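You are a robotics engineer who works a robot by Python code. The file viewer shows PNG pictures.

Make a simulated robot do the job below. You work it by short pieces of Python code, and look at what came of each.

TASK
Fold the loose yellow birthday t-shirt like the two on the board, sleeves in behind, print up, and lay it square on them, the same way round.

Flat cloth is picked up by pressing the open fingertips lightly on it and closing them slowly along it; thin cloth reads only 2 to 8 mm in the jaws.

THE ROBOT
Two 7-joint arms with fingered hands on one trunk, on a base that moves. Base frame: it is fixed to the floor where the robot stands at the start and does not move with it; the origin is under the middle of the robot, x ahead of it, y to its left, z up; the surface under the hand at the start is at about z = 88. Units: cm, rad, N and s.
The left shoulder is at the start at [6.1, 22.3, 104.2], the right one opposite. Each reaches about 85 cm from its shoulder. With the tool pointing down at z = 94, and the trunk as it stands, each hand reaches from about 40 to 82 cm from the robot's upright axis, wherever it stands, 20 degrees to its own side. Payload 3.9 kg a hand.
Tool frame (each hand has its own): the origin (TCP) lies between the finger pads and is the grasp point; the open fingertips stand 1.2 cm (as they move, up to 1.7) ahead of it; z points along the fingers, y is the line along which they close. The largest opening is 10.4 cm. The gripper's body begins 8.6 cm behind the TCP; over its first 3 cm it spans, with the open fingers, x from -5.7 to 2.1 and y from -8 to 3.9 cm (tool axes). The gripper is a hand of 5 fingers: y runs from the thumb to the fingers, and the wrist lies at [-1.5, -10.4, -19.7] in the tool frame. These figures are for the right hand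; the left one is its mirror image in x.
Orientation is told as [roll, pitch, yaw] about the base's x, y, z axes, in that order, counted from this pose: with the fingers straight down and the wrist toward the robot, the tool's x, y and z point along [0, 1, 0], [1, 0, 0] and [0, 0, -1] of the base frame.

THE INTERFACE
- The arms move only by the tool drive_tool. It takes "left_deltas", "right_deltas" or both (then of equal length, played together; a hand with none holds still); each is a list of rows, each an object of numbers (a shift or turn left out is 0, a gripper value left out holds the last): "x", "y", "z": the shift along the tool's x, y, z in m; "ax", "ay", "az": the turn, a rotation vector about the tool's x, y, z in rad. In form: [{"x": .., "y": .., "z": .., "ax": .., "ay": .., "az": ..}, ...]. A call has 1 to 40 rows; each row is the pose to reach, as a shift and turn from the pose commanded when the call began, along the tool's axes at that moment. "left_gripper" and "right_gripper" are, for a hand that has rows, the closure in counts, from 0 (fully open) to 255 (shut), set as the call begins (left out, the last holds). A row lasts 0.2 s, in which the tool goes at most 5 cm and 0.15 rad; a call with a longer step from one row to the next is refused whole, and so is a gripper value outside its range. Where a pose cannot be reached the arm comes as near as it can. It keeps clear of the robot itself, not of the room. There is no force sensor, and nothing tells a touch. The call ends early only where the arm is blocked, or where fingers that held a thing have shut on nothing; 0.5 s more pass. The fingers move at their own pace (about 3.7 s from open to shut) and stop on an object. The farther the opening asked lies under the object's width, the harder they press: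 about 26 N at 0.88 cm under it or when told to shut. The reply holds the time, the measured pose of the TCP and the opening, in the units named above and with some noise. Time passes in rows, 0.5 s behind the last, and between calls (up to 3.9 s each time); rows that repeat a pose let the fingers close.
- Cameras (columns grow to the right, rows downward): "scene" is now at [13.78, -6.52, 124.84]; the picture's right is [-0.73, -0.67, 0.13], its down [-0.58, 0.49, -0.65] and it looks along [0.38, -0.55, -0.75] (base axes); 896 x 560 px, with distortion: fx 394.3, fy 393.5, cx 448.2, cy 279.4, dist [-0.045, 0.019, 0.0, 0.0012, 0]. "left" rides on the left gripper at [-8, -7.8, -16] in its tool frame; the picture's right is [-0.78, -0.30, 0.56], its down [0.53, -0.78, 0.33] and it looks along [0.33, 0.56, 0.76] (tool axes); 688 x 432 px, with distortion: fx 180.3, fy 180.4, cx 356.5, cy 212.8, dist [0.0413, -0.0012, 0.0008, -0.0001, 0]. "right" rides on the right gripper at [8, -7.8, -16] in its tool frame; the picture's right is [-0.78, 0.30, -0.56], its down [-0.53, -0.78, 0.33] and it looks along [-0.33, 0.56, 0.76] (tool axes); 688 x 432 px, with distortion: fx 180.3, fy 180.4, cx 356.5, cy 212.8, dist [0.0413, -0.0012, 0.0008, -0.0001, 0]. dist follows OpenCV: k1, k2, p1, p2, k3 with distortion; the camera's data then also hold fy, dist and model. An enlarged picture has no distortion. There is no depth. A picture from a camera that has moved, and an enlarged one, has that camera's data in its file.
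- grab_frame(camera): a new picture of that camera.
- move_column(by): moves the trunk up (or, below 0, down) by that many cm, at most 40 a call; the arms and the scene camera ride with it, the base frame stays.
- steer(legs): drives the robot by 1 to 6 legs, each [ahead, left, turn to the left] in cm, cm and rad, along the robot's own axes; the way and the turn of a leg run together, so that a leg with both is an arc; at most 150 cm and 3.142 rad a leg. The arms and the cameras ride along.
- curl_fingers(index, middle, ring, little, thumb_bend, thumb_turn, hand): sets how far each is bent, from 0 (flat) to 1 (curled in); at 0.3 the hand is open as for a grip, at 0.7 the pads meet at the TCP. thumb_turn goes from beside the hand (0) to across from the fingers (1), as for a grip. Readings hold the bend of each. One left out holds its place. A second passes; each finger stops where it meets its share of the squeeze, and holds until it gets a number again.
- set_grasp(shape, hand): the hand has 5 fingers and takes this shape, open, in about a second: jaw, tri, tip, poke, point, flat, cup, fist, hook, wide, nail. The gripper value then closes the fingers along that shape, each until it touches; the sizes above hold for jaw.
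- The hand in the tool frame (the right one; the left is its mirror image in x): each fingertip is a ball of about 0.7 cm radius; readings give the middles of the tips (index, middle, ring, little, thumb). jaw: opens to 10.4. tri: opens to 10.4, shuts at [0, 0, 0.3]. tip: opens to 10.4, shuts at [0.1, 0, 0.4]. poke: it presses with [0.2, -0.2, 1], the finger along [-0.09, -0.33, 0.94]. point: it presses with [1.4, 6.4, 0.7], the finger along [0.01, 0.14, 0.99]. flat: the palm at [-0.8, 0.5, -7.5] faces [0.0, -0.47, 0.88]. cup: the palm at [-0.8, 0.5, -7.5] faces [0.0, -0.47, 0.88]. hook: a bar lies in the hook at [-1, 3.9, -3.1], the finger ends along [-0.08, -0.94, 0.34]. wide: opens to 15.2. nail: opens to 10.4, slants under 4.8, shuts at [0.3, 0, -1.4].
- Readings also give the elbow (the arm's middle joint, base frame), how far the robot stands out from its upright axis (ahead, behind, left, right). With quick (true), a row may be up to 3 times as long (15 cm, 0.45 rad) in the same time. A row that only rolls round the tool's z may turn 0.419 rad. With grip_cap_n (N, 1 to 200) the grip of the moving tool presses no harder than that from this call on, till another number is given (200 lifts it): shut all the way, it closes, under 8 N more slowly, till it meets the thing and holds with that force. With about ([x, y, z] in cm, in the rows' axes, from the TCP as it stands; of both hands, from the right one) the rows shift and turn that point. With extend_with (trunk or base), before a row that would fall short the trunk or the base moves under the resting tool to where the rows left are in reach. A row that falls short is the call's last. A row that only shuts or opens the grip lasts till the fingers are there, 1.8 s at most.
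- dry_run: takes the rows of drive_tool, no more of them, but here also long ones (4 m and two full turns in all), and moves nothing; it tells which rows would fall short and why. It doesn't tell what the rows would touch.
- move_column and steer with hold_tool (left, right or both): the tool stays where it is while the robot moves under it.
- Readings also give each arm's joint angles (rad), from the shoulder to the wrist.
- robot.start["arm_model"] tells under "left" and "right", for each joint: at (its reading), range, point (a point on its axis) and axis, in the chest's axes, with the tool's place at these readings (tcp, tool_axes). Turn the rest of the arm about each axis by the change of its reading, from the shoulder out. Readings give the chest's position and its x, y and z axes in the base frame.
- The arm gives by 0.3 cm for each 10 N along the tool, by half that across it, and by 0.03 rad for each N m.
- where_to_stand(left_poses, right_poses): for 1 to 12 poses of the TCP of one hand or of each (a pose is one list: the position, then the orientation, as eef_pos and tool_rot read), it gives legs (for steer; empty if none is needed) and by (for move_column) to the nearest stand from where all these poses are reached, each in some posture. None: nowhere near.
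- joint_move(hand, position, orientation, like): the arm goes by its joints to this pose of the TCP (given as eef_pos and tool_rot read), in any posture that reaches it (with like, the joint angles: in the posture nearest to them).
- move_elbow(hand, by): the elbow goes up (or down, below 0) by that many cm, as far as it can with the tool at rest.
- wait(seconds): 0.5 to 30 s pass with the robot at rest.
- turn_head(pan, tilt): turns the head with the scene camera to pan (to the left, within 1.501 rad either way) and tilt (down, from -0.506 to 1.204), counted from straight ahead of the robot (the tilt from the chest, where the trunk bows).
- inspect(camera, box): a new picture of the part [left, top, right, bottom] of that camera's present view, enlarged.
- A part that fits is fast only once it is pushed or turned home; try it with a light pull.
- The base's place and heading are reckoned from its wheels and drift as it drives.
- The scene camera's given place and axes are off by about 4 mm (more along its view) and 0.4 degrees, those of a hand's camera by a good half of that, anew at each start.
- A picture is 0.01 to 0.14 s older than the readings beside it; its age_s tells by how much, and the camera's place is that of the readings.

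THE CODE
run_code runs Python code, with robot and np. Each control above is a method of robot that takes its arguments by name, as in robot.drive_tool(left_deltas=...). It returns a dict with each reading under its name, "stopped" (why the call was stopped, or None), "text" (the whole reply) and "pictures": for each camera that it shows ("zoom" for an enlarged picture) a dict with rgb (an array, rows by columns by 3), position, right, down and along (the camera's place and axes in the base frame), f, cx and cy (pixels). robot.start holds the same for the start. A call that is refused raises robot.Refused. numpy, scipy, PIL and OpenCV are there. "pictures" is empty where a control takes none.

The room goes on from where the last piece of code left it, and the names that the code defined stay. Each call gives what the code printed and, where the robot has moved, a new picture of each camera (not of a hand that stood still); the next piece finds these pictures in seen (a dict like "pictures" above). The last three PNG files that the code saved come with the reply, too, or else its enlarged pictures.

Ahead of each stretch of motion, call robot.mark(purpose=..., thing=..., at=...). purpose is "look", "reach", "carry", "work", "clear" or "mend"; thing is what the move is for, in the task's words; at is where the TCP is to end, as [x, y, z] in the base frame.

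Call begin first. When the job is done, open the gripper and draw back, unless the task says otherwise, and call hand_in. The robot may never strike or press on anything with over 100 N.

Request:
begin()

```text
The code runs in /workdir/runs/start0.
time_s: 0.0
left_eef_pos: [50.32, -2.88, 117.87]
left_tool_rot: [0.0, 0.002, 0.0]
left_grip_width: 10.36
left_shape: jaw
left_bend: [0.3, 0.3, 0.3, 0.3, 0.3, 0.97]
left_fingertips: [[-0.61, 5.82, 0.25], [1.07, 5.81, 0.4], [2.78, 6.02, -0.08], [4.31, 5.69, -1.93], [-0.09, -5.94, 0.18]]
left_joint angles: [2.454, 0.148, -1.447, 1.278, 1.59, -1.714, 1.136]
left_elbow: [30.9, 25.2, 125.5]
right_eef_pos: [32.9, -42.1, 115.0]
right_tool_rot: [0.004, 0.0, 0.005]
right_grip_width: 10.36
right_shape: jaw
right_bend: [0.3, 0.3, 0.3, 0.3, 0.3, 0.97]
right_fingertips: [[0.59, 5.8, 0.31], [-1.11, 5.87, 0.35], [-2.8, 5.96, 0.06], [-4.31, 5.68, -1.84], [-0.02, -5.87, 0.19]]
right_joint angles: [0.531, 1.792, 0.609, 1.869, 1.876, -1.791, 0.429]
right_elbow: [4.8, -54.0, 112.6]
trunk travel left (down, up): [-16.7, 22.4]
robot x, y, heading: [0.18, -0.05, -0.001]
stands out: [58.0, 43.0, 32.0, 61.0]
chest position: [2.28, -0.22, 104.81]
chest axes: [[0.9837, 0.0004, -0.1796], [0.0, 1.0, 0.0021], [0.1796, -0.0021, 0.9837]]
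head pan, tilt: [-0.831, 0.73]
at 0 s; pictures: scene, right, left
```

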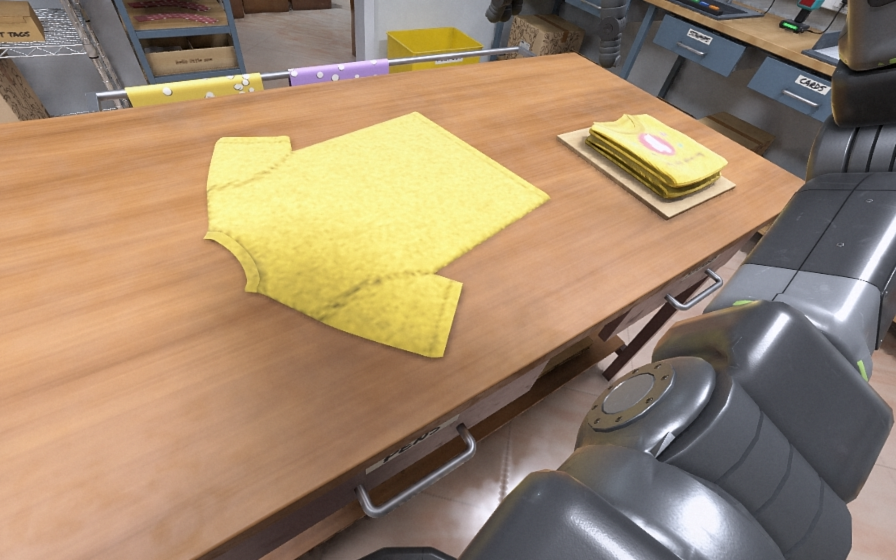

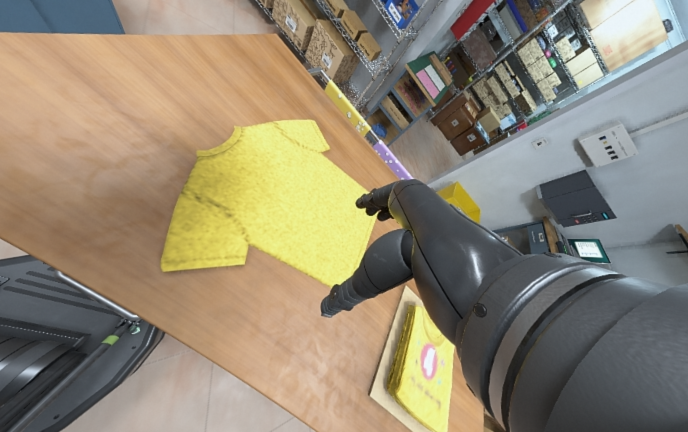

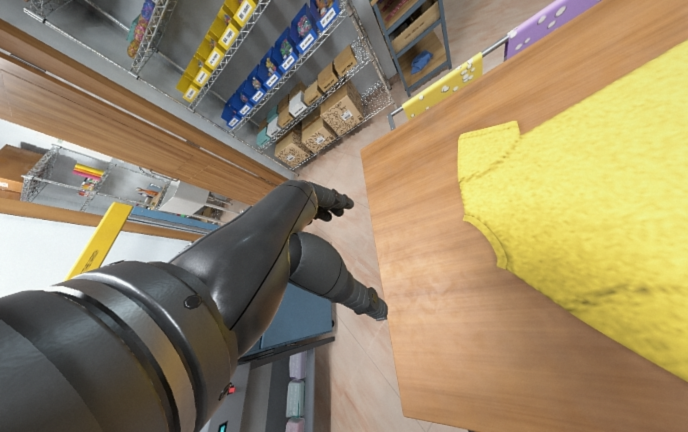

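```python
import numpy as np, json
s=robot.start
print(s.keys())
for k,v in s.items():
    if k not in('pictures','text'): print(k, v)
for c,p in s['pictures'].items():
    print(c,{k:(v if k!='rgb' else v.shape) for k,v in p.items()})
r=robot.inspect(camera='scene',box=[540,90,760,230])
print({k:(v if k!='rgb' else v.shape) for k,v in r['pictures']['zoom'].items()})
r2=robot.inspect(camera='scene',box=[180,90,580,380])
r3=robot.inspect(camera='right',box=[350,280,490,432])
```

```text
dict_keys(['stopped', 'text', 'time_s', 'left_eef_pos', 'left_tool_rot', 'left_grip_width', 'left_shape', 'left_bend', 'left_fingertips', 'left_joint angles', 'left_elbow', 'right_eef_pos', 'right_tool_rot', 'right_grip_width', 'right_shape', 'right_bend', 'right_fingertips', 'right_joint angles', 'right_elbow', 'trunk travel left (down, up)', 'robot x, y, heading', 'stands out', 'chest position', 'chest axes', 'head pan, tilt', 'pictures', 'arm_model'])
stopped None
time_s 0.0
left_eef_pos [50.32, -2.88, 117.87]
left_tool_rot [0.0, 0.002, 0.0]
left_grip_width 10.36
left_shape jaw
left_bend [0.3, 0.3, 0.3, 0.3, 0.3, 0.97]
left_fingertips [[-0.61, 5.82, 0.25], [1.07, 5.81, 0.4], [2.78, 6.02, -0.08], [4.31, 5.69, -1.93], [-0.09, -5.94, 0.18]]
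left_joint angles [2.454, 0.148, -1.447, 1.278, 1.59, -1.714, 1.136]
left_elbow [30.9, 25.2, 125.5]
right_eef_pos [32.9, -42.1, 115.0]
right_tool_rot [0.004, 0.0, 0.005]
right_grip_width 10.36
right_shape jaw
right_bend [0.3, 0.3, 0.3, 0.3, 0.3, 0.97]
right_fingertips [[0.59, 5.8, 0.31], [-1.11, 5.87, 0.35], [-2.8, 5.96, 0.06], [-4.31, 5.68, -1.84], [-0.02, -5.87, 0.19]]
right_joint angles [0.531, 1.792, 0.609, 1.869, 1.876, -1.791, 0.429]
right_elbow [4.8, -54.0, 112.6]
trunk travel left (down, up) [-16.7, 22.4]
robot x, y, heading [0.18, -0.05, -0.001]
stands out [58.0, 43.0, 32.0, 61.0]
chest position [2.28, -0.22, 104.81]
chest axes [[0.9837, 0.0004, -0.1796], [0.0, 1.0, 0.0021], [0.1796, -0.0021, 0.9837]]
head pan, tilt [-0.831, 0.73]
arm_model {'left': {'at': [2.45463, 0.14818, -1.4467, 1.27758, 1.58982, -1.71391, 1.13551], 'range': [[-1.15192, 2.96706], [-0.40143, 2.56563], [-2.56563, 2.56563], [0.03491, 2.51327], [-2.86234, 2.86234], [-2.00713, 2.00713], [-3.00197, 3.00197]], 'point': [[3.9, 15.57, 0.02], [3.91, 22.52, 0.0], [10.06, 23.99, 7.52], [24.43, 25.44, 25.45], [27.35, 17.62, 30.74], [31.01, -0.81, 39.1], [35.05, -0.82, 35.37]], 'axis': [[-0.0004, -1.0, 0.0021], [-0.7737, 0.0016, 0.6335], [-0.6266, -0.1489, -0.7649], [0.7793, -0.124, -0.6143], [-0.1779, 0.8961, -0.4066], [-0.6155, -0.4237, -0.6645], [-0.7346, 0.003, 0.6785]], 'slides': [False, False, False, False, False, False, False], 'tcp': [44.8, -2.38, 21.56], 'tool_axes': [[0.0006, 1.0, -0.0037], [0.984, 0.0001, 0.1783], [0.1783, -0.0038, -0.984]]}, 'right': {'at': [0.53128, 1.79315, 0.60964, 1.86995, 1.87605, -1.79106, 0.4297], 'range': [[-1.15192, 2.96706], [-0.40143, 2.56563], [-2.56563, 2.56563], [0.03491, 2.51327], [-2.86234, 2.86234], [-2.00713, 2.00713], [-3.00197, 3.00197]], 'point': [[3.89,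 -15.13, 0.08], [3.89, -22.09, 0.1], [2.79, -31.67, 1.98], [1.06, -53.77, 8.18], [5.33, -51.59, 16.82], [14.32, -43.17, 33.28], [18.37, -43.15, 29.56]], 'axis': [[-0.0004, -1.0, 0.0021], [-0.8618, -0.0007, -0.5073], [-0.1123, -0.9749, 0.1921], [-0.899, 0.182, 0.3983], [0.4376, 0.4096, 0.8005], [0.2868, -0.9073, 0.3075], [0.7361, 0.0032, -0.6769]], 'slides': [False, False, False, False, False, False, False], 'tcp': [28.15, -41.61, 15.77], 'tool_axes': [[-0.0053, 1.0, -0.0009], [0.9836, 0.0054, 0.1805], [0.1805, 0.0, -0.9836]]}}
scene {'position': array([ 13.78,  -6.52, 124.84]), 'right': array([-0.7262, -0.6748,  0.1311]), 'down': array([-0.5761,  0.4934, -0.6517]), 'along': array([ 0.3751, -0.5488, -0.7471]), 'f': 394.3, 'cx': 448.2, 'cy': 279.4, 'fy': 393.5, 'dist': array([-0.045 ,  0.019 ,  0.    ,  0.0012,  0.    ]), 'model': 'radial', 'age_s': 0.123, 'rgb': (560, 896, 3)}
right {'position': array([ 25.01, -34.07, 131.04]), 'right': array([ 0.301 , -0.7763,  0.5539]), 'down': array([-0.7736, -0.5384, -0.3343]), 'along': array([ 0.5578, -0.3279, -0.7625]), 'f': 180.3, 'cx': 356.5, 'cy': 212.8, 'fy': 180.4, 'dist': array([ 0.0413, -0.0012,  0.0008, -0.0001,  0.    ]), 'model': 'radial', 'age_s': 0.103, 'rgb': (432, 688, 3)}
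left {'position': array([ 42.55, -10.91, 133.7 ]), 'right': array([-0.2968, -0.7764, -0.556 ]), 'down': array([-0.7781,  0.5341, -0.3305]), 'along': array([ 0.5536,  0.3346, -0.7627]), 'f': 180.3, 'cx': 356.5, 'cy': 212.8, 'fy': 180.4, 'dist': array([ 0.0413, -0.0012,  0.0008, -0.0001,  0.    ]), 'model': 'radial', 'age_s': 0.102, 'rgb': (432, 688, 3)}
{'position': array([ 13.78,  -6.52, 124.84]), 'right': array([-0.7262, -0.6748,  0.1311]), 'down': array([-0.5761,  0.4934, -0.6517]), 'along': array([ 0.3751, -0.5488, -0.7471]), 'f': 1534.7, 'cx': -351.6, 'cy': 756.2, 'age_s': 0.123, 'rgb': (563, 896, 3)}
at 0 s; pictures: 002_zoom.png, 003_zoom.png, 004_zoom.png
```

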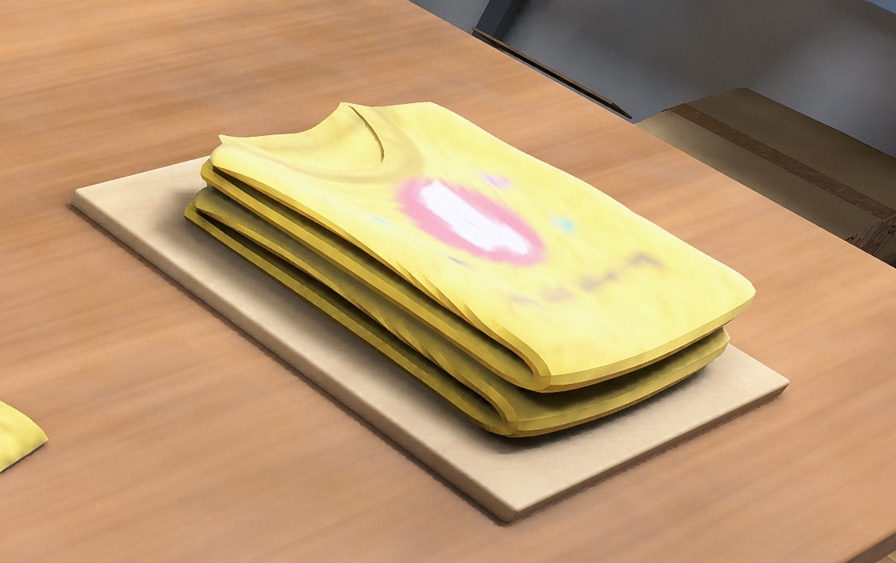

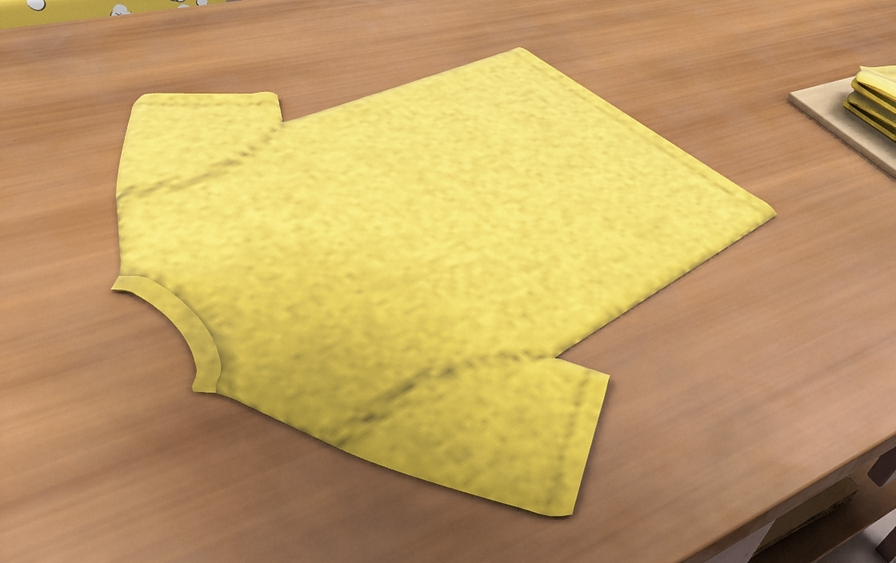

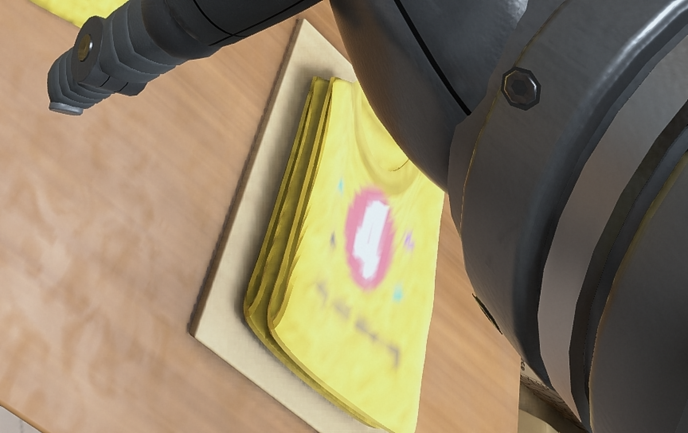

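```python
import cv2
from PIL import Image, ImageDraw
def K_of(p):
    return np.array([[p['f'],0,p['cx']],[0,p.get('fy',p['f']),p['cy']],[0,0,1.]])
def Rm(p): return np.array([p['right'],p['down'],p['along']],float)
def ray(p,uv):
    d=p.get('dist',None)
    d=np.zeros(5) if d is None else np.array(d,float)
    n=cv2.undistortPointsIter(np.array([[uv]],float),K_of(p),d,None,None,(cv2.TERM_CRITERIA_COUNT|cv2.TERM_CRITERIA_EPS,100,1e-9))[0,0]
    v=Rm(p).T@np.array([n[0],n[1],1.]); return np.array(p['position'],float),v/np.linalg.norm(v)
def onz(p,uv,z):
    o,v=ray(p,uv); return o+v*(z-o[2])/v[2]
def proj(p,P):
    P=np.asarray(P,float).reshape(-1,3); q=(P-np.array(p['position']))@Rm(p).T
    x=q[:,0]/q[:,2]; y=q[:,1]/q[:,2]
    d=p.get('dist',None); d=np.zeros(5) if d is None else d
    r2=x*x+y*y; k=1+d[0]*r2+d[1]*r2**2+d[4]*r2**3
    xd=x*k+2*d[2]*x*y+d[3]*(r2+2*x*x); yd=y*k+d[2]*(r2+2*y*y)+2*d[3]*x*y
    uv=np.stack([xd*p['f']+p['cx'],yd*p.get('fy',p['f'])+p['cy']],1)
    uv[(q[:,2]<=0.1)|(r2>9)]=-1e4
    return uv
def tri(*obs):
    A=np.zeros((3,3));b=np.zeros(3);rs=[ray(p,uv) for p,uv in obs]
    for o,v in rs:
        M=np.eye(3)-np.outer(v,v);A+=M;b+=M@o
    X=np.linalg.solve(A,b)
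    return X,[round(float(np.linalg.norm(np.cross(X-o,v))),2) for o,v in rs]
def ortho(p,z,xr,yr,s=8,grid=10,name=None,marks=()):
    # picture: up = +x, left = +y
    xs=np.arange(xr[1],xr[0],-1/s); ys=np.arange(yr[1],yr[0],-1/s)
    X,Y=np.meshgrid(xs,ys,indexing='ij')
    uv=proj(p,np.stack([X.ravel(),Y.ravel(),np.full(X.size,z)],1)).reshape(X.shape+(2,)).astype(np.float32)
    im=cv2.remap(np.ascontiguousarray(p['rgb']),uv[...,0],uv[...,1],cv2.INTER_CUBIC)
    I=Image.fromarray(im);D=ImageDraw.Draw(I,'RGBA')
    if grid:
        for x in range(int(np.ceil(xr[0]/grid))*grid,int(xr[1])+1,grid):
            D.line([(0,(xr[1]-x)*s),(I.width,(xr[1]-x)*s)],fill=(0,0,255,70));D.text((2,(xr[1]-x)*s),str(x),fill=(0,0,160,255))
        for y in range(int(np.ceil(yr[0]/grid))*grid,int(yr[1])+1,grid):
            D.line([((yr[1]-y)*s,0),((yr[1]-y)*s,I.height)],fill=(0,0,255,70));D.text(((yr[1]-y)*s+2,2),str(y),fill=(0,0,160,255))
    for m in marks:
        u,v=(yr[1]-m[1])*s,(xr[1]-m[0])*s; D.ellipse([u-3,v-3,u+3,v+3],outline=(255,0,0,255))
    if name:I.save(name)
    return I
P0=robot.start['pictures']
Zs=r['pictures']['zoom'];Zs2=r2['pictures']['zoom'];Zr=r3['pictures']['zoom']
print('sleeve near tip',tri((Zs2,(573,516)),(P0['right'],(162,271))))
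print('sleeve near low',tri((Zs2,(610,376)),(P0['right'],(245,264))))
print('armpit near',tri((Zs2,(556,358)),(P0['right'],(249,244))))
print('far sleeve low',tri((Zs2,(277,93)),(P0['right'],(330,149)),(P0['left'],(517,122))))
print('collar',tri((Zs2,(111,289)),(P0['right'],(235,127)),(P0['left'],(464,219))))
print('collar2',tri((Zs2,(193,390)),(P0['right'],(196,152)),(P0['left'],(497,266))))
print('board',tri((Zs,(511,512)),(Zr,(194,335))))
print('board2',tri((Zs,(76,190)),(Zr,(303,18))))
for c in P0: ortho(P0[c],88,(0,110),(-110,40),s=7,name=f'o_{c}.png')
```

```text
sleeve near tip (array([ 25.18675739, -24.97091553,  88.16893929]), [0.13, 0.13])
sleeve near low (array([ 30.65628784, -34.3492672 ,  88.13867794]), [0.12, 0.12])
armpit near (array([ 34.19578822, -32.78744639,  88.0797499 ]), [0.2, 0.2])
far sleeve low (array([ 70.63946346, -35.56692801,  88.85967484]), [0.16, 0.06, 0.12])
collar (array([ 57.02312871, -15.04179361,  88.06696752]), [0.06, 0.2, 0.23])
collar2 (array([ 46.15981592, -14.49966836,  88.0997314 ]), [0.07, 0.2, 0.15])
board (array([ 17.72249778, -71.24118491,  88.10738521]), [0.19, 0.19])
board2 (array([ 43.39383949, -76.26001628,  89.10934845]), [0.34, 0.34])
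at 0 s; pictures: o_scene.png, o_right.png, o_left.png
```

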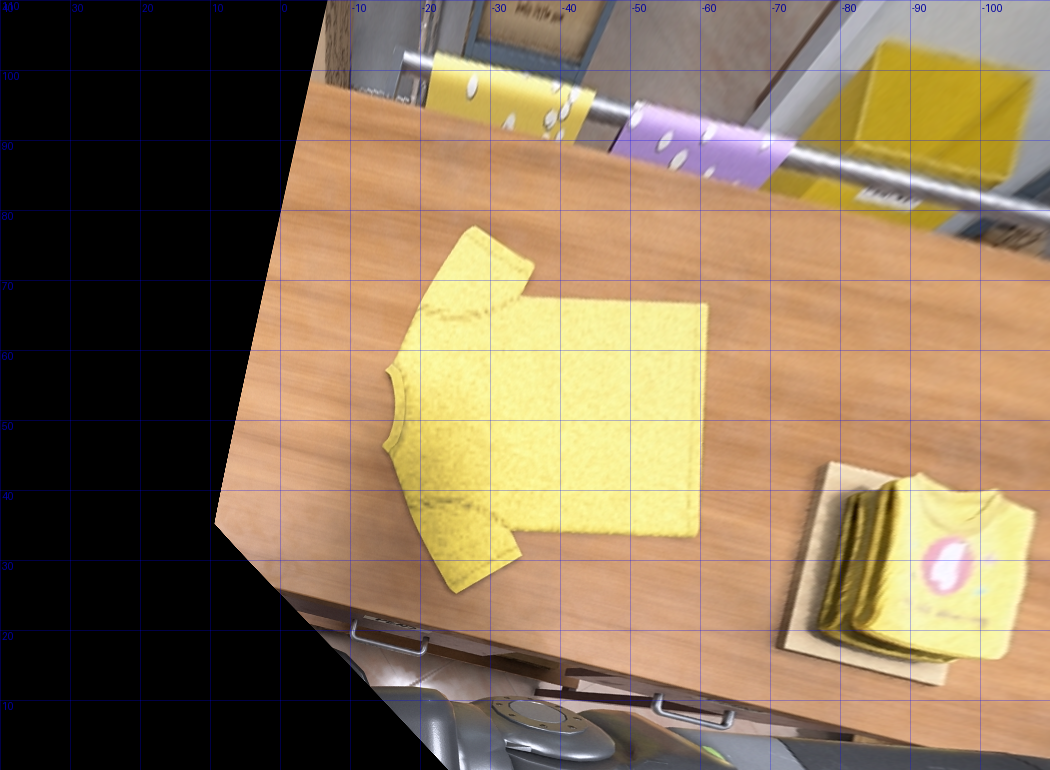

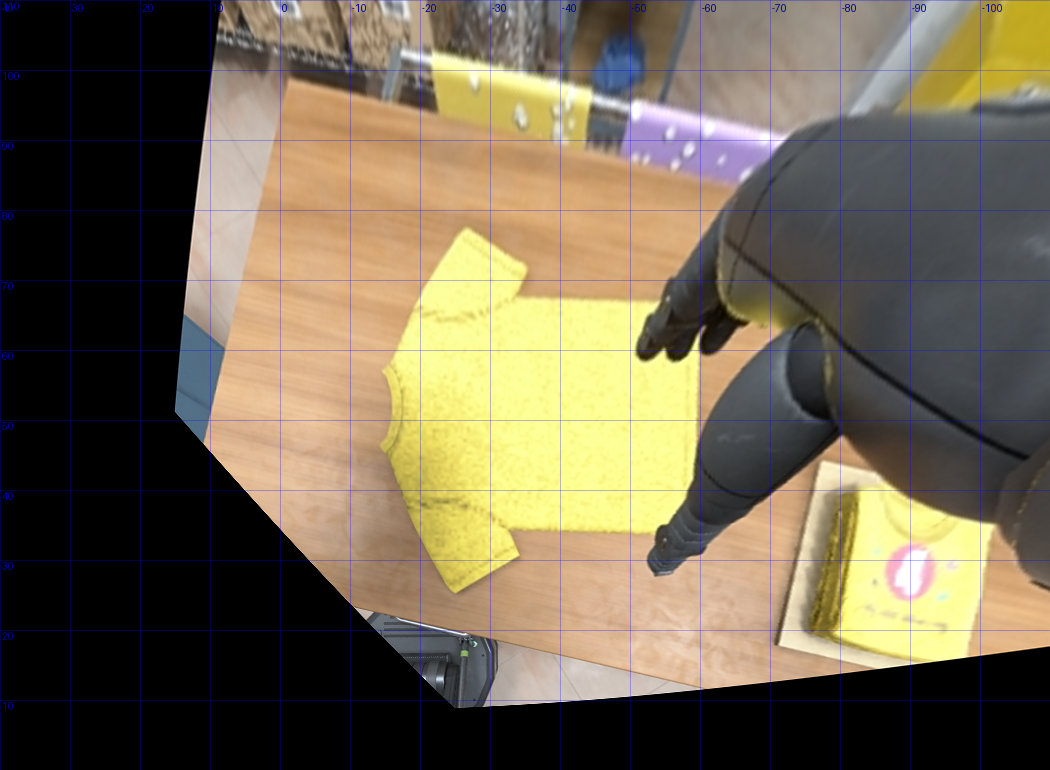

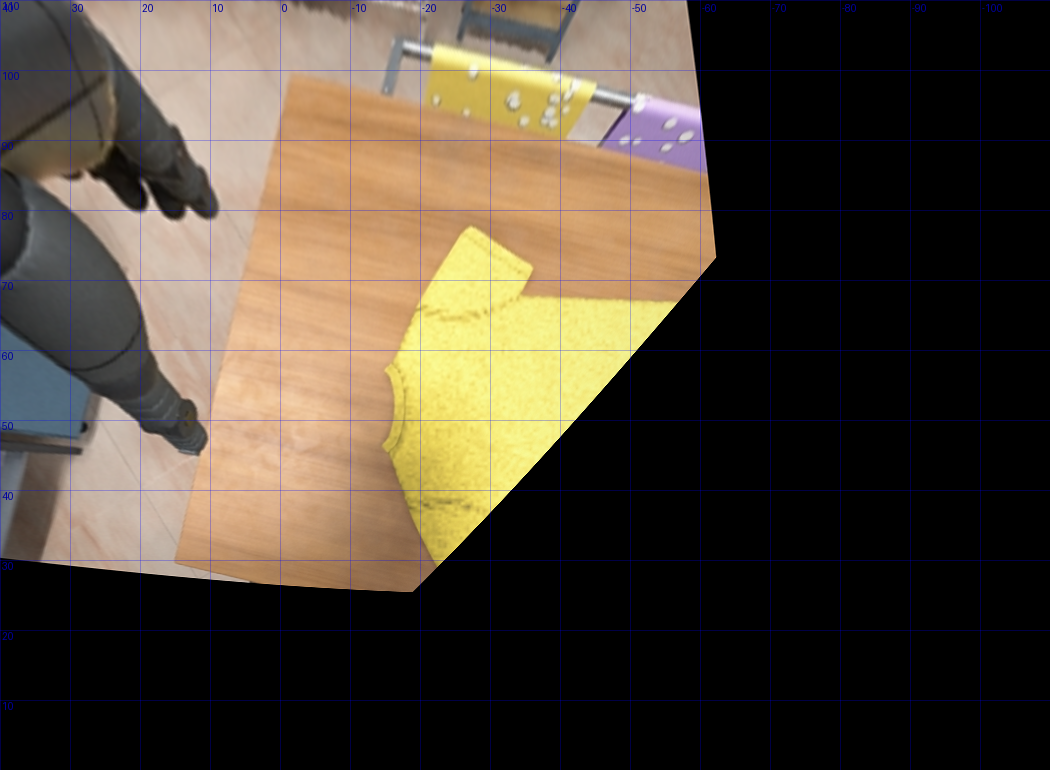

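```python
za=robot.inspect(camera='scene',box=[570,105,690,180])['pictures']['zoom']
zb=robot.inspect(camera='scene',box=[625,140,745,215])['pictures']['zoom']
zc=robot.inspect(camera='right',box=[370,340,470,432])['pictures']['zoom']
```

```text
at 0 s; pictures: 005_zoom.png, 006_zoom.png, 007_zoom.png
```

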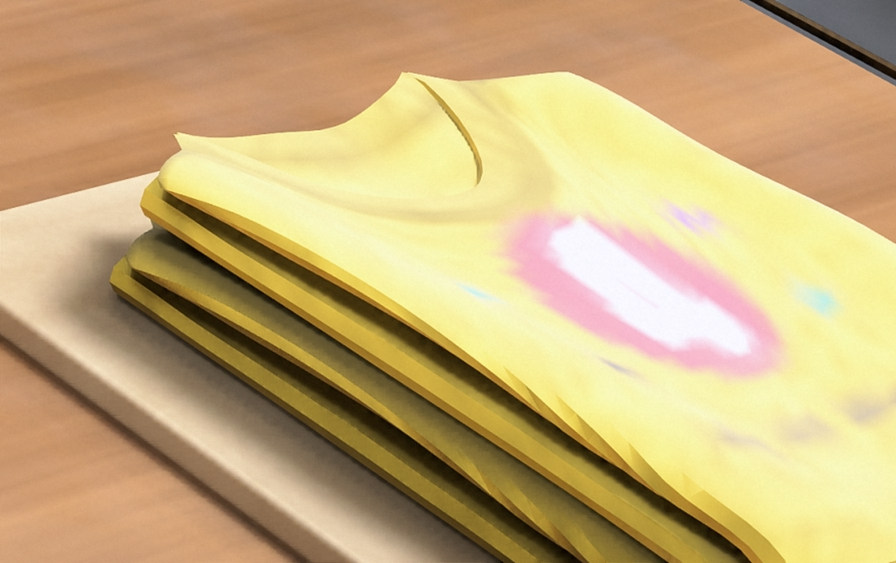

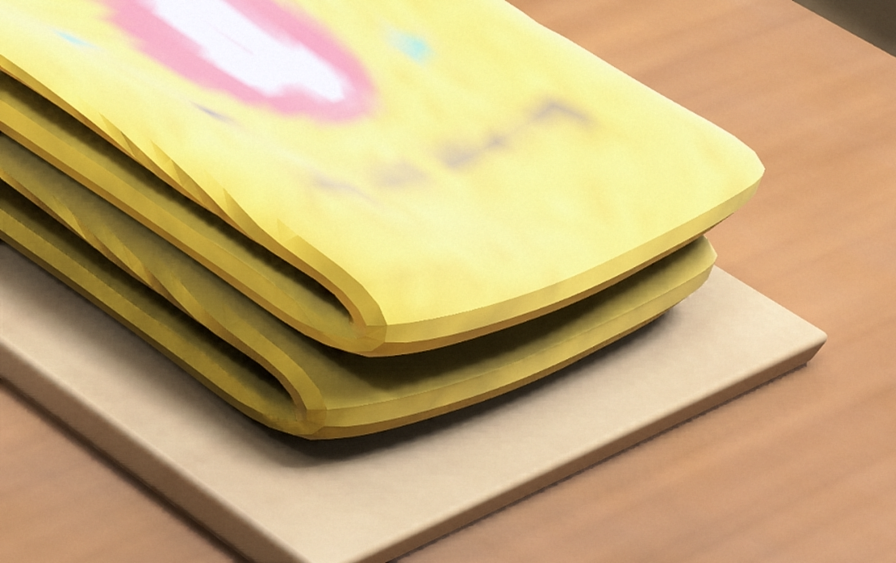

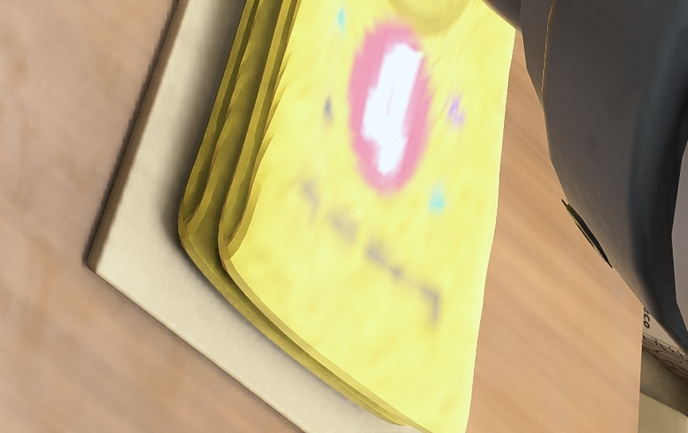

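```python
print('cyan R',tri((zb,(411,45)),(zc,(437,200))))
print('cyan L',tri((zb,(70,38)),(zc,(341,17))))
print('purple',tri((za,(692,218)),(zc,(456,110))))
print('dark L',tri((zb,(208,112)),(zc,(328,107))))
print('top near-left corner',tri((zb,(384,338)),(zc,(226,257))))
print('low near-left corner',tri((zb,(322,422)),(zc,(186,233))))
print('board corner',tri((Zs,(511,512)),(zc,(97,268))))
for z in (92.5,93.5):
  print(z)
  for n,p,uv in [('nearL',zb,(384,335)),('nearR',zb,(764,168)),('farR',za,(572,73)),('collarR',za,(403,73)),('collarL',za,(176,133)),('farL',za,(163,175))]:
    print('  ',n,onz(p,uv,z).round(1))
for n,uv in [('bNL',(511,512)),('bNR',(789,382)),('bFL',(76,190))]: print(n,onz(Zs,uv,88.6).round(1))
pts={'collar_far':(111,289),'collar_near':(193,390),'neck_far':(120,275),'neck_near':(217,392),'sh_far':(117,200),'sh_near':(338,447),'slv_far_top':(140,94),'slv_far_low':(277,93),'pit_far':(283,122),'hem_far':(523,47),'hem_near':(776,213),'pit_near':(556,358),'slv_near_low':(610,376),'slv_near_top':(573,516)}
SH={k:onz(Zs2,v,88.2) for k,v in pts.items()}
for k,v in SH.items(): print(k,v.round(1))
ortho(Zs,93,(5,50),(-105,-65),s=18,grid=5,name='a.png')
ortho(Zr,93,(5,50),(-105,-65),s=18,grid=5,name='b.png')
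```

```text
cyan R (array([ 24.51257812, -89.29773736,  92.03084628]), [0.33, 0.33])
cyan L (array([ 30.37667586, -80.35125176,  92.37147685]), [0.31, 0.31])
purple (array([ 28.57833212, -90.700678  ,  91.96581711]), [0.39, 0.39])
dark L (array([ 26.49595238, -80.08012873,  92.35067565]), [0.28, 0.28])
top near-left corner (array([ 19.79385598, -75.45529477,  91.59701704]), [0.29, 0.29])
low near-left corner (array([ 19.87217547, -75.08425807,  89.36441922]), [0.32, 0.32])
board corner (array([ 17.73817062, -71.44351815,  87.9907096 ]), [0.2, 0.2])
92.5
   nearL [ 19.4 -74.   92.5]
   nearR [ 15.6 -90.8  92.5]
   farR [ 33.8 -95.2  92.5]
   collarR [ 36.8 -90.4  92.5]
   collarL [ 39.  -80.9  92.5]
   farL [ 38.  -78.5  92.5]
93.5
   nearL [ 19.3 -71.9  93.5]
   nearR [ 15.6 -88.2  93.5]
   farR [ 33.2 -92.4  93.5]
   collarR [ 36.1 -87.8  93.5]
   collarL [ 38.2 -78.6  93.5]
   farL [ 37.2 -76.2  93.5]
bNL [ 17.5 -70.5  88.6]
bNR [ 12.  -93.   88.6]
bFL [ 43.5 -77.3  88.6]
collar_far [ 56.9 -15.   88.2]
collar_near [ 46.1 -14.5  88.2]
neck_far [ 57.8 -16.   88.2]
neck_near [ 45.1 -15.5  88.2]
sh_far [ 65.2 -19.4  88.2]
sh_near [ 37.3 -18.3  88.2]
slv_far_top [ 77.4 -27.2  88.2]
slv_far_low [ 71.6 -36.2  88.2]
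pit_far [ 67.4 -34.2  88.2]
hem_far [ 66.1 -60.9  88.2]
hem_near [ 33.2 -58.9  88.2]
pit_near [ 33.9 -32.7  88.2]
slv_near_low [ 30.5 -34.3  88.2]
slv_near_top [ 25.1 -25.   88.2]
at 0 s; pictures: a.png, b.png
```

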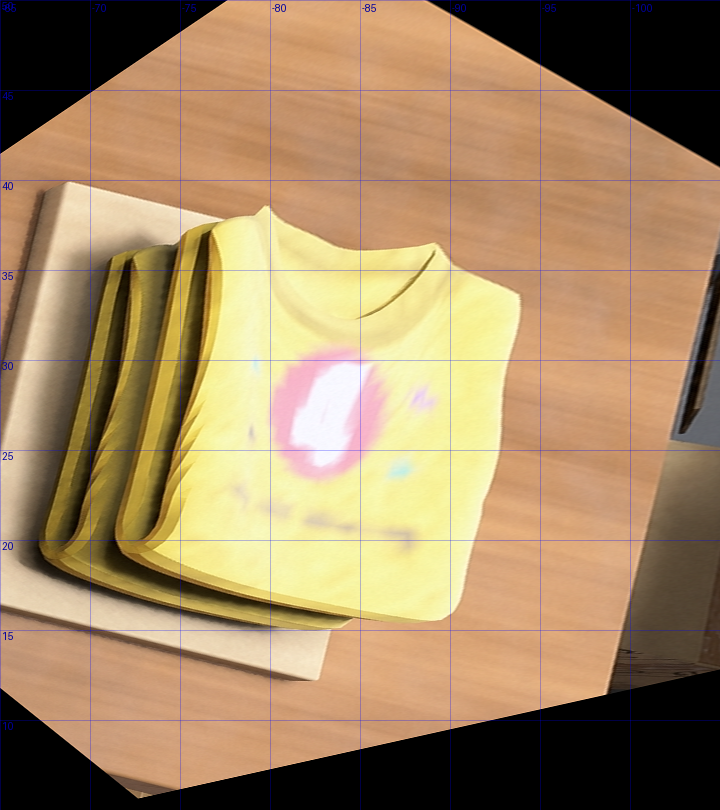

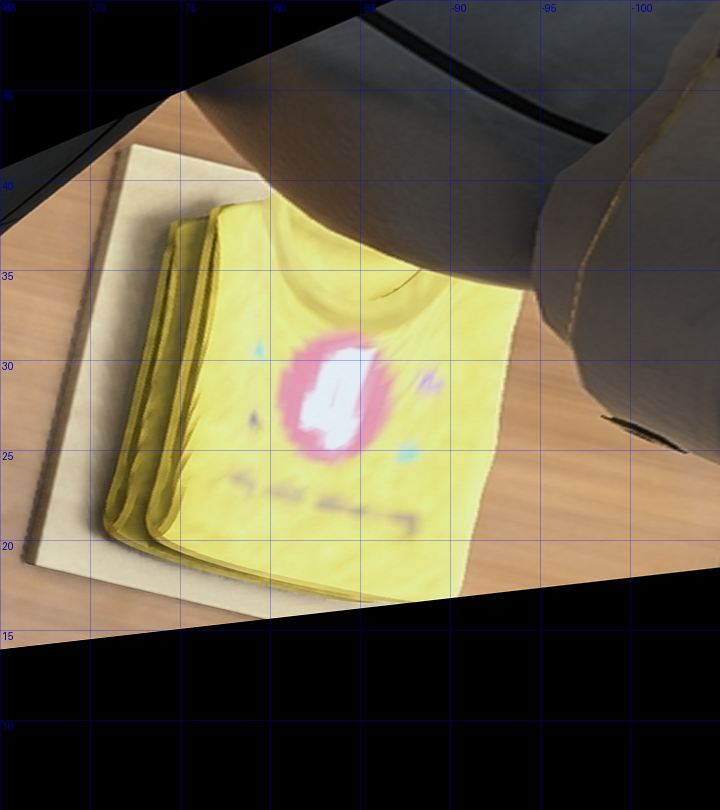

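```python
from scipy.spatial.transform import Rotation as Rot
from scipy.optimize import least_squares
R0=np.array([[0,1,0],[1,0,0],[0,0,-1.]]).T
def Rt(rpy): return Rot.from_euler('xyz',rpy).as_matrix()@R0
def rpy_of(R): return Rot.from_matrix(R@R0.T).as_euler('xyz')
AM=robot.start['arm_model']
def fk(h,q,full=False):
    m=AM[h];R=np.eye(3);t=np.zeros(3);pts=[]
    for i in range(7):
        a=np.array(m['axis'][i]);a=a/np.linalg.norm(a);p=np.array(m['point'][i])
        pts.append(R@p+t)
        Ri=Rot.from_rotvec(a*(q[i]-m['at'][i])).as_matrix()
        t=R@(p-Ri@p)+t;R=R@Ri
    P=R@np.array(m['tcp'])+t;RR=R@np.array(m['tool_axes']).T
    return (P,RR,pts) if full else (P,RR)
st=robot.start
C0=np.array(st['chest position']);CA0=np.array(st['chest axes']).T
for h in('left','right'):
    P,RR,pts=fk(h,st[h+'_joint angles'],True);print(h,C0+CA0@P,rpy_of(CA0@RR),[(C0+CA0@p).round(1) for p in pts])
O=np.array([51.5,-14.75]);ang=np.radians(-2.35)
V=np.array([np.cos(ang),np.sin(ang)]);U=np.array([np.sin(ang),-np.cos(ang)])
def sp(a,b,z): return [*(O+a*U+b*V),z]
for k,v in SH.items(): print(k,round((v[:2]-O)@U,1),round((v[:2]-O)@V,1))
Lp=[sp(14,-22,89.3)+[0,0,0.4],sp(14,4,90.5)+[0,0,-0.3],sp(14,22,89.3)+[0,0,-0.5],sp(14,-4,91)+[0,0,0.3]]
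Rp=[sp(42,-14,89.3)+[0,0,0],sp(42,-4,90.5)+[0,0,0],sp(42,14,89.3)+[0,0,0],sp(42,4,91)+[0,0,0]]
print(robot.where_to_stand(left_poses=Lp,right_poses=Rp)['text'])
print(robot.where_to_stand(left_poses=Lp[:2],right_poses=Rp[:2])['text'])
print(robot.where_to_stand(left_poses=Lp[2:],right_poses=Rp[2:])['text'])
print('leg',onz(P0['scene'],(608,378),0))
ortho(P0['scene'],0,(-40,120),(-150,60),s=4,name='a.png',grid=20)
ortho(P0['right'],15,(-40,120),(-150,60),s=4,name='b.png',grid=20)
z=robot.inspect(camera='scene',box=[300,220,780,560])
```

```text
left [ 50.22091181  -2.63512682 117.92088209] [-0.00131003  0.00215553  0.00021315] [array([  6.1,  15.4, 104.2]), array([  6.1,  22.3, 104.2]), array([ 13.5,  23.8, 110.4]), array([ 30.9,  25.2, 125.5]), array([ 34.7,  17.3, 130.2]), array([ 39.8,  -1.1, 137.7]), array([ 43.1,  -1.1, 133.3])]
right [ 32.82518069 -41.87686342 115.14793726] [ 0.00362344 -0.00026869  0.00566821] [array([  6.1, -15.3, 104.2]), array([  6.1, -22.3, 104.2]), array([  5.4, -31.9, 106.2]), array([  4.8, -54. , 112.5]), array([ 10.6, -51.9, 120.3]), array([ 22.4, -43.5, 134.9]), array([ 25.7, -43.5, 130.5])]
collar_far -0.0 5.4
collar_near 0.0 -5.4
neck_far 1.0 6.3
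neck_near 1.0 -6.3
sh_far 4.1 13.9
sh_near 4.1 -14.0
slv_far_top 11.4 26.4
slv_far_low 20.7 21.0
pit_far 18.7 16.7
hem_far 45.5 16.4
hem_near 44.9 -16.5
pit_near 18.7 -16.8
slv_near_low 20.4 -20.2
slv_near_top 11.3 -26.0
legs: [[-7.5, -30.0, 0.0], [0.0, 0.0, -0.262]]
by: -10.0
legs: [[0.0, -15.0, 0.0]]
by: 0.0
legs: [[0.0, -15.0, 0.0], [0.0, 0.0, -0.262]]
by: -10.0
leg [ 4.02339479e+00 -1.08303241e+02  1.42108547e-14]
at 0 s; pictures: scene, a.png, b.png
```

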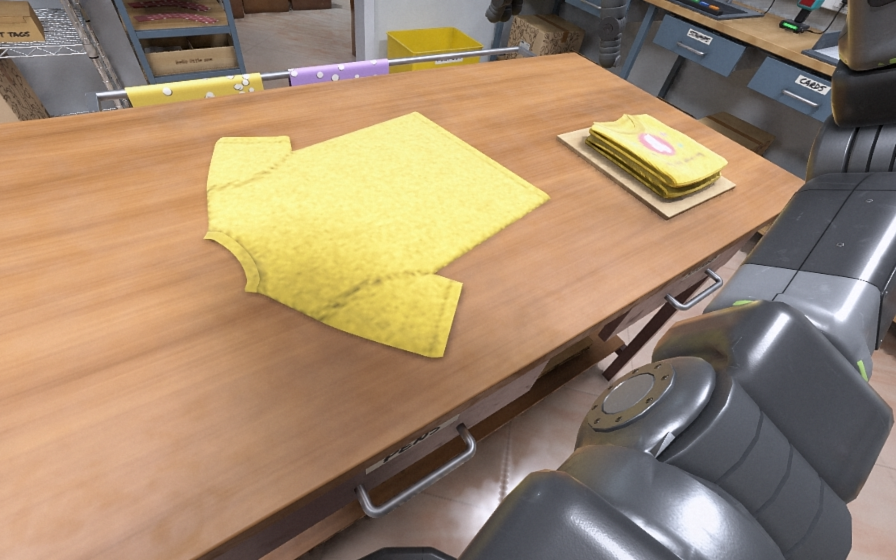

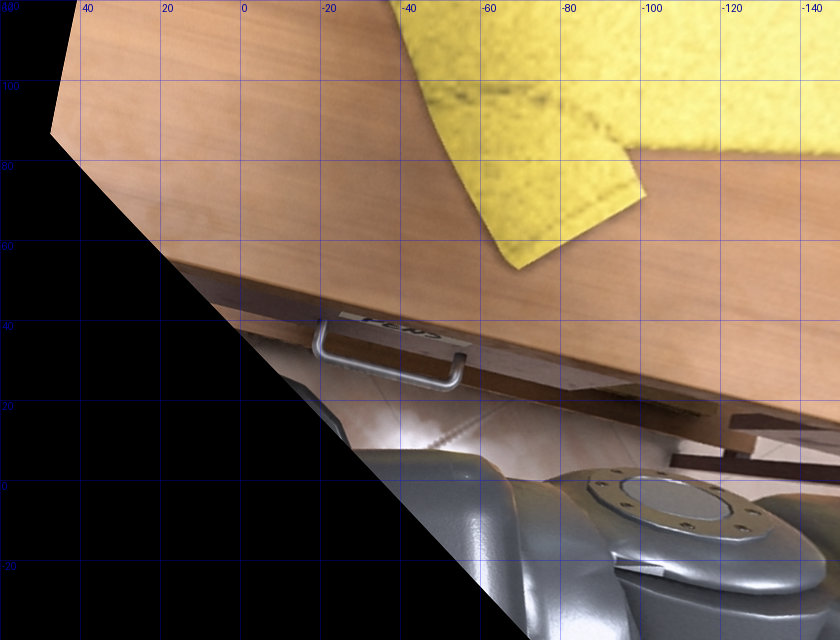

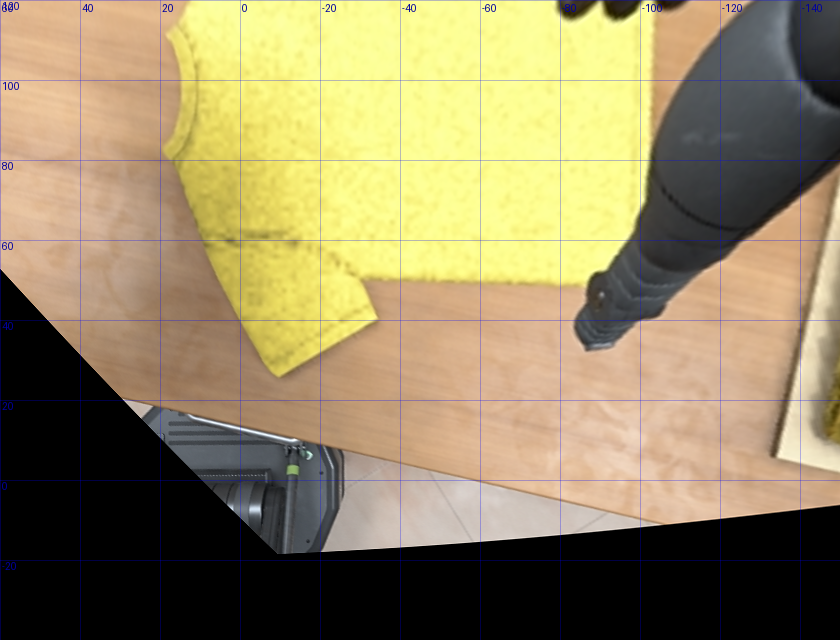

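```python
def Rz(a): return Rot.from_euler('z',a).as_matrix()
def chest_at(x,y,th,Crel=None,CArel=None):
    Crel=np.array([2.1,-0.17,104.81]) if Crel is None else Crel; CArel=CA0 if CArel is None else CArel
    return np.array([x,y,0])+Rz(th)@Crel,Rz(th)@CArel
def ik(h,P,R,C,CA,q0,w=0.02):
    rg=np.array(AM[h]['range']);Pc=CA.T@(np.array(P)-C);Rc=CA.T@R
    q0=np.clip(q0,rg[:,0]+1e-3,rg[:,1]-1e-3)
    def f(q):
        p,r=fk(h,q);return np.r_[p-Pc,30*Rot.from_matrix(r@Rc.T).as_rotvec(),w*(q-q0)]
    s=least_squares(f,q0,bounds=(rg[:,0],rg[:,1]),max_nfev=60)
    p,r,pts=fk(h,s.x,True)
    return s.x,np.linalg.norm(s.fun[:6]),C+CA@pts[3],np.min(np.minimum(s.x-rg[:,0],rg[:,1]-s.x))
def test(h,poses,C,CA,q0=None):
    q=np.array(st[h+'_joint angles']) if q0 is None else q0
    for p in poses:
        q,e,el,mg=ik(h,p[:3],Rt(p[3:]),C,CA,q)
        print(h[0],np.round(p,2),'err %.2f'%e,'elbow',el.round(0),'margin %.2f'%mg,q.round(2))
for stand in[(-8,-35,-0.23)]:
    C,CA=chest_at(*stand)
    test('left',[sp(13,-21.5,100)+[0,0,ang],sp(13,-21.5,89.3)+[0,0,ang],sp(13,-9,100)+[0,0.25,ang],sp(13,2,90.5)+[0,0.5,ang],sp(13,21.5,89.3)+[0,0,ang],sp(13,-2,91)+[0,-0.5,ang]],C,CA)
    test('right',[sp(42,-14,100)+[0,0,ang],sp(42,-14,89.3)+[0,0,ang],sp(42,-5,90.5)+[0,0.5,ang],sp(42,14,89.3)+[0,0,ang],sp(42,5,91)+[0,-0.5,ang]],C,CA)
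print(Rt([0,0.5,0]))
```

```text
l [ 2.949e+01 -2.686e+01  1.000e+02  0.000e+00  0.000e+00 -4.000e-02] err 0.00 elbow [ 26.   5. 118.] margin 0.05 [ 2.39  0.88 -1.5   2.47  1.63 -1.73  1.74]
l [ 2.949e+01 -2.686e+01  8.930e+01  0.000e+00  0.000e+00 -4.000e-02] err 2.86 elbow [ 32.   1. 105.] margin 0.00 [ 1.74  0.8  -1.28  2.51  1.21 -1.94  1.76]
l [ 4.197e+01 -2.737e+01  1.000e+02  0.000e+00  2.500e-01 -4.000e-02] err 0.00 elbow [ 32.   1. 108.] margin 0.08 [ 1.87  0.77 -1.14  1.91  1.43 -1.93  1.24]
l [ 5.297e+01 -2.782e+01  9.050e+01  0.000e+00  5.000e-01 -4.000e-02] err 0.00 elbow [ 34.  -5. 104.] margin 0.24 [ 1.73  0.6  -1.25  1.31  1.36 -1.77  0.85]
l [ 7.245e+01 -2.862e+01  8.930e+01  0.000e+00  0.000e+00 -4.000e-02] err 0.00 elbow [ 36. -12. 105.] margin 0.66 [ 1.76  0.35 -1.36  0.69  1.08 -1.16  0.56]
l [ 4.897e+01 -2.766e+01  9.100e+01  0.000e+00 -5.000e-01 -4.000e-02] err 0.00 elbow [29.  5. 99.] margin 0.22 [ 1.49  0.91 -1.31  2.3   0.34 -1.61  1.43]
r [ 3.579e+01 -5.614e+01  1.000e+02  0.000e+00  0.000e+00 -4.000e-02] err 0.00 elbow [  5. -79. 127.] margin 0.02 [-0.41  2.54  0.94  2.05  1.67 -0.96  1.18]
r [ 3.579e+01 -5.614e+01  8.930e+01  0.000e+00  0.000e+00 -4.000e-02] err 0.00 elbow [ 10. -79. 122.] margin 0.01 [-0.64  2.55  0.87  2.17  1.25 -0.89  1.49]
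r [ 4.478e+01 -5.651e+01  9.050e+01  0.000e+00  5.000e-01 -4.000e-02] err 4.93 elbow [ 16. -80. 111.] margin 0.00 [-1.15  2.57  1.47  1.53  1.66 -1.41  0.77]
r [ 6.377e+01 -5.729e+01  8.930e+01  0.000e+00  0.000e+00 -4.000e-02] err 10.89 elbow [ 16. -80. 110.] margin 0.00 [-1.15  2.57  1.31  1.43  1.3  -0.8   0.84]
r [ 5.477e+01 -5.692e+01  9.100e+01  0.000e+00 -5.000e-01 -4.000e-02] err 0.55 elbow [ 16. -80. 110.] margin 0.00 [-1.15  2.57  1.23  1.77  0.51 -0.9   1.55]
[[ 0.          0.87758256 -0.47942554]
 [ 1.          0.          0.        ]
 [ 0.         -0.47942554 -0.87758256]]
at 0 s; pictures: none, as the robot has not moved
```

```python
qn=np.array([1.9,0.7,-1.3,1.8,1.3,-1.6,1.2])
def ikm(h,P,R,C,CA,q0,zmin=100):
    # ik with preference for joint margins and an elbow above the table
    rg=np.array(AM[h]['range']);Pc=CA.T@(np.array(P)-C);Rc=CA.T@R
    q0=np.clip(q0,rg[:,0]+1e-3,rg[:,1]-1e-3)
    def f(q):
        p,r,pts=fk(h,q,True);mg=np.minimum(q-rg[:,0],rg[:,1]-q)
        ez=(C+CA@pts[3])[2]
        return np.r_[p-Pc,30*Rot.from_matrix(r@Rc.T).as_rotvec(),0.02*(q-q0),0.5*np.maximum(0,0.3-mg),0.05*max(0,zmin-ez)]
    s=least_squares(f,q0,bounds=(rg[:,0],rg[:,1]),max_nfev=40)
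    p,r,pts=fk(h,s.x,True)
    return s.x,np.linalg.norm(s.fun[:6]),C+CA@pts[3],np.min(np.minimum(s.x-rg[:,0],rg[:,1]-s.x))
def score(h,poses,C,CA):
    out=[]
    for p in poses:
        q,e,el,mg=ikm(h,p[:3],Rt(p[3:]),C,CA,qn);out.append('%s%.2f'%('!' if e>0.1 else '',mg if e<=0.1 else e))
    return ' '.join(out)
Ls=[sp(13,-21.5,89.3)+[0,0,ang],sp(13,-9,100)+[0,0.25,ang],sp(13,2,90.5)+[0,0.5,ang],sp(13,21.5,89.3)+[0,0,ang],sp(13,-2,91)+[0,-0.5,ang]]
Rs=[sp(42,-14,89.3)+[0,0,ang],sp(42,-5,90.5)+[0,0.5,ang],sp(42,14,89.3)+[0,0,ang],sp(42,5,91)+[0,-0.5,ang]]
for th in(-0.23,-0.1):
  for y in(-25,-30,-35,-42):
    for back in(0,4):
        x=0.238*y-back
        C,CA=chest_at(x,y,th)
        print('%.1f %.0f %.2f'%(x,y,th),'L',score('left',Ls,C,CA),' R',score('right',Rs,C,CA))
```

```text
-5.9 -25 -0.23 L 0.06 0.30 0.30 0.54 0.30  R 0.31 0.32 0.72 0.72
-9.9 -25 -0.23 L 0.15 0.30 0.32 !1.71 0.43  R 0.46 0.34 !0.35 0.89
-7.1 -30 -0.23 L !0.92 0.30 0.30 0.62 0.27  R 0.32 0.32 0.61 0.73
-11.1 -30 -0.23 L 0.06 0.30 0.32 !1.40 0.40  R 0.47 0.34 !0.81 0.91
-8.3 -35 -0.23 L !2.64 0.30 0.30 0.62 0.23  R 0.35 0.32 0.48 0.77
-12.3 -35 -0.23 L 0.00 0.30 0.32 !1.43 0.37  R 0.50 0.35 !1.61 0.90
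-10.0 -42 -0.23 L !3.42 0.30 0.31 0.53 0.22  R 0.45 0.36 0.17 0.79
-14.0 -42 -0.23 L !0.32 0.30 0.33 !2.02 0.37  R 0.53 0.38 !3.27 0.71
-5.9 -25 -0.10 L 0.16 0.30 0.33 !1.10 0.40  R 0.22 0.31 0.85 0.60
-9.9 -25 -0.10 L 0.25 0.30 0.35 !4.20 0.49  R 0.35 0.32 0.65 0.76
-7.1 -30 -0.10 L 0.06 0.30 0.32 !0.68 0.38  R 0.21 0.30 0.86 0.61
-11.1 -30 -0.10 L 0.16 0.30 0.35 !3.87 0.52  R 0.36 0.32 0.59 0.78
-8.3 -35 -0.10 L !0.30 0.30 0.32 !0.61 0.34  R 0.24 0.30 0.75 0.65
-12.3 -35 -0.10 L 0.11 0.30 0.35 !3.86 0.48  R 0.39 0.32 0.45 0.82
-10.0 -42 -0.10 L !1.13 0.30 0.33 !1.07 0.33  R 0.34 0.31 0.55 0.74
-14.0 -42 -0.10 L 0.08 0.30 0.36 !4.38 0.48  R 0.48 0.33 !0.79 0.91
at 0 s; pictures: none, as the robot has not moved
```

```python
last={}
def keep(r,show=True):
    global last
    last=r
    if show:
        print('t',r['time_s'],'stopped',r['stopped'])
        for h in('left','right'):
            if h+'_eef_pos' in r: print(h,r[h+'_eef_pos'],r[h+'_tool_rot'],'w',r[h+'_grip_width'],'elbow',r.get(h+'_elbow'),'q',r.get(h+'_joint angles'))
    return r
robot.mark(purpose='reach',thing='loose yellow t-shirt',at=[29.5,-26.9,96])
r=keep(robot.steer(legs=[[-3.4,-25.6,-0.23]]))
r=keep(robot.turn_head(pan=-0.05,tilt=0.62))
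print(r['text'])
```

```text
t 2.7 stopped None
left [41.74, -39.82, 117.87] [0.002, 0.003, -0.236] w 10.36 elbow [29.4, -8.1, 125.5] q [2.456, 0.148, -1.447, 1.279, 1.59, -1.716, 1.134]
right [15.61, -73.91, 115.01] [0.005, 0.0, -0.23] w 10.36 elbow [-14.5, -79.0, 112.5] q [0.532, 1.792, 0.609, 1.869, 1.876, -1.792, 0.431]
t 4.3 stopped None
left [41.74, -39.88, 117.86] [0.002, 0.003, -0.236] w 10.36 elbow [29.4, -8.1, 125.5] q [2.456, 0.148, -1.447, 1.278, 1.59, -1.716, 1.134]
right [15.6, -73.97, 114.99] [0.005, 0.0, -0.23] w 10.36 elbow [-14.5, -79.0, 112.5] q [0.532, 1.792, 0.609, 1.869, 1.876, -1.792, 0.429]
time_s: 4.3
left_eef_pos: [41.74, -39.88, 117.86]
left_tool_rot: [0.002, 0.003, -0.236]
left_grip_width: 10.36
left_shape: jaw
left_bend: [0.3, 0.3, 0.3, 0.3, 0.3, 0.97]
left_fingertips: [[-0.61, 5.82, 0.25], [1.07, 5.81, 0.4], [2.78, 6.02, -0.08], [4.31, 5.69, -1.93], [-0.09, -5.94, 0.18]]
left_joint angles: [2.456, 0.148, -1.447, 1.278, 1.59, -1.716, 1.134]
left_elbow: [29.4, -8.1, 125.5]
right_eef_pos: [15.6, -73.97, 114.99]
right_tool_rot: [0.005, 0.0, -0.23]
right_grip_width: 10.36
right_shape: jaw
right_bend: [0.3, 0.3, 0.3, 0.3, 0.3, 0.97]
right_fingertips: [[0.59, 5.8, 0.31], [-1.11, 5.87, 0.35], [-2.8, 5.96, 0.06], [-4.31, 5.68, -1.84], [-0.02, -5.87, 0.19]]
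right_joint angles: [0.532, 1.792, 0.609, 1.869, 1.876, -1.792, 0.429]
right_elbow: [-14.5, -79.0, 112.5]
trunk travel left (down, up): [-16.7, 22.4]
robot x, y, heading: [-6.39, -25.16, -0.238]
stands out: [58.0, 43.0, 32.0, 61.0]
chest position: [-4.33, -26.07, 104.81]
chest axes: [[0.9565, -0.2301, -0.1796], [0.2343, 0.9722, 0.0021], [0.1741, -0.0441, 0.9837]]
head pan, tilt: [-0.052, 0.62]
at 4 s; pictures: scene, right, left
```

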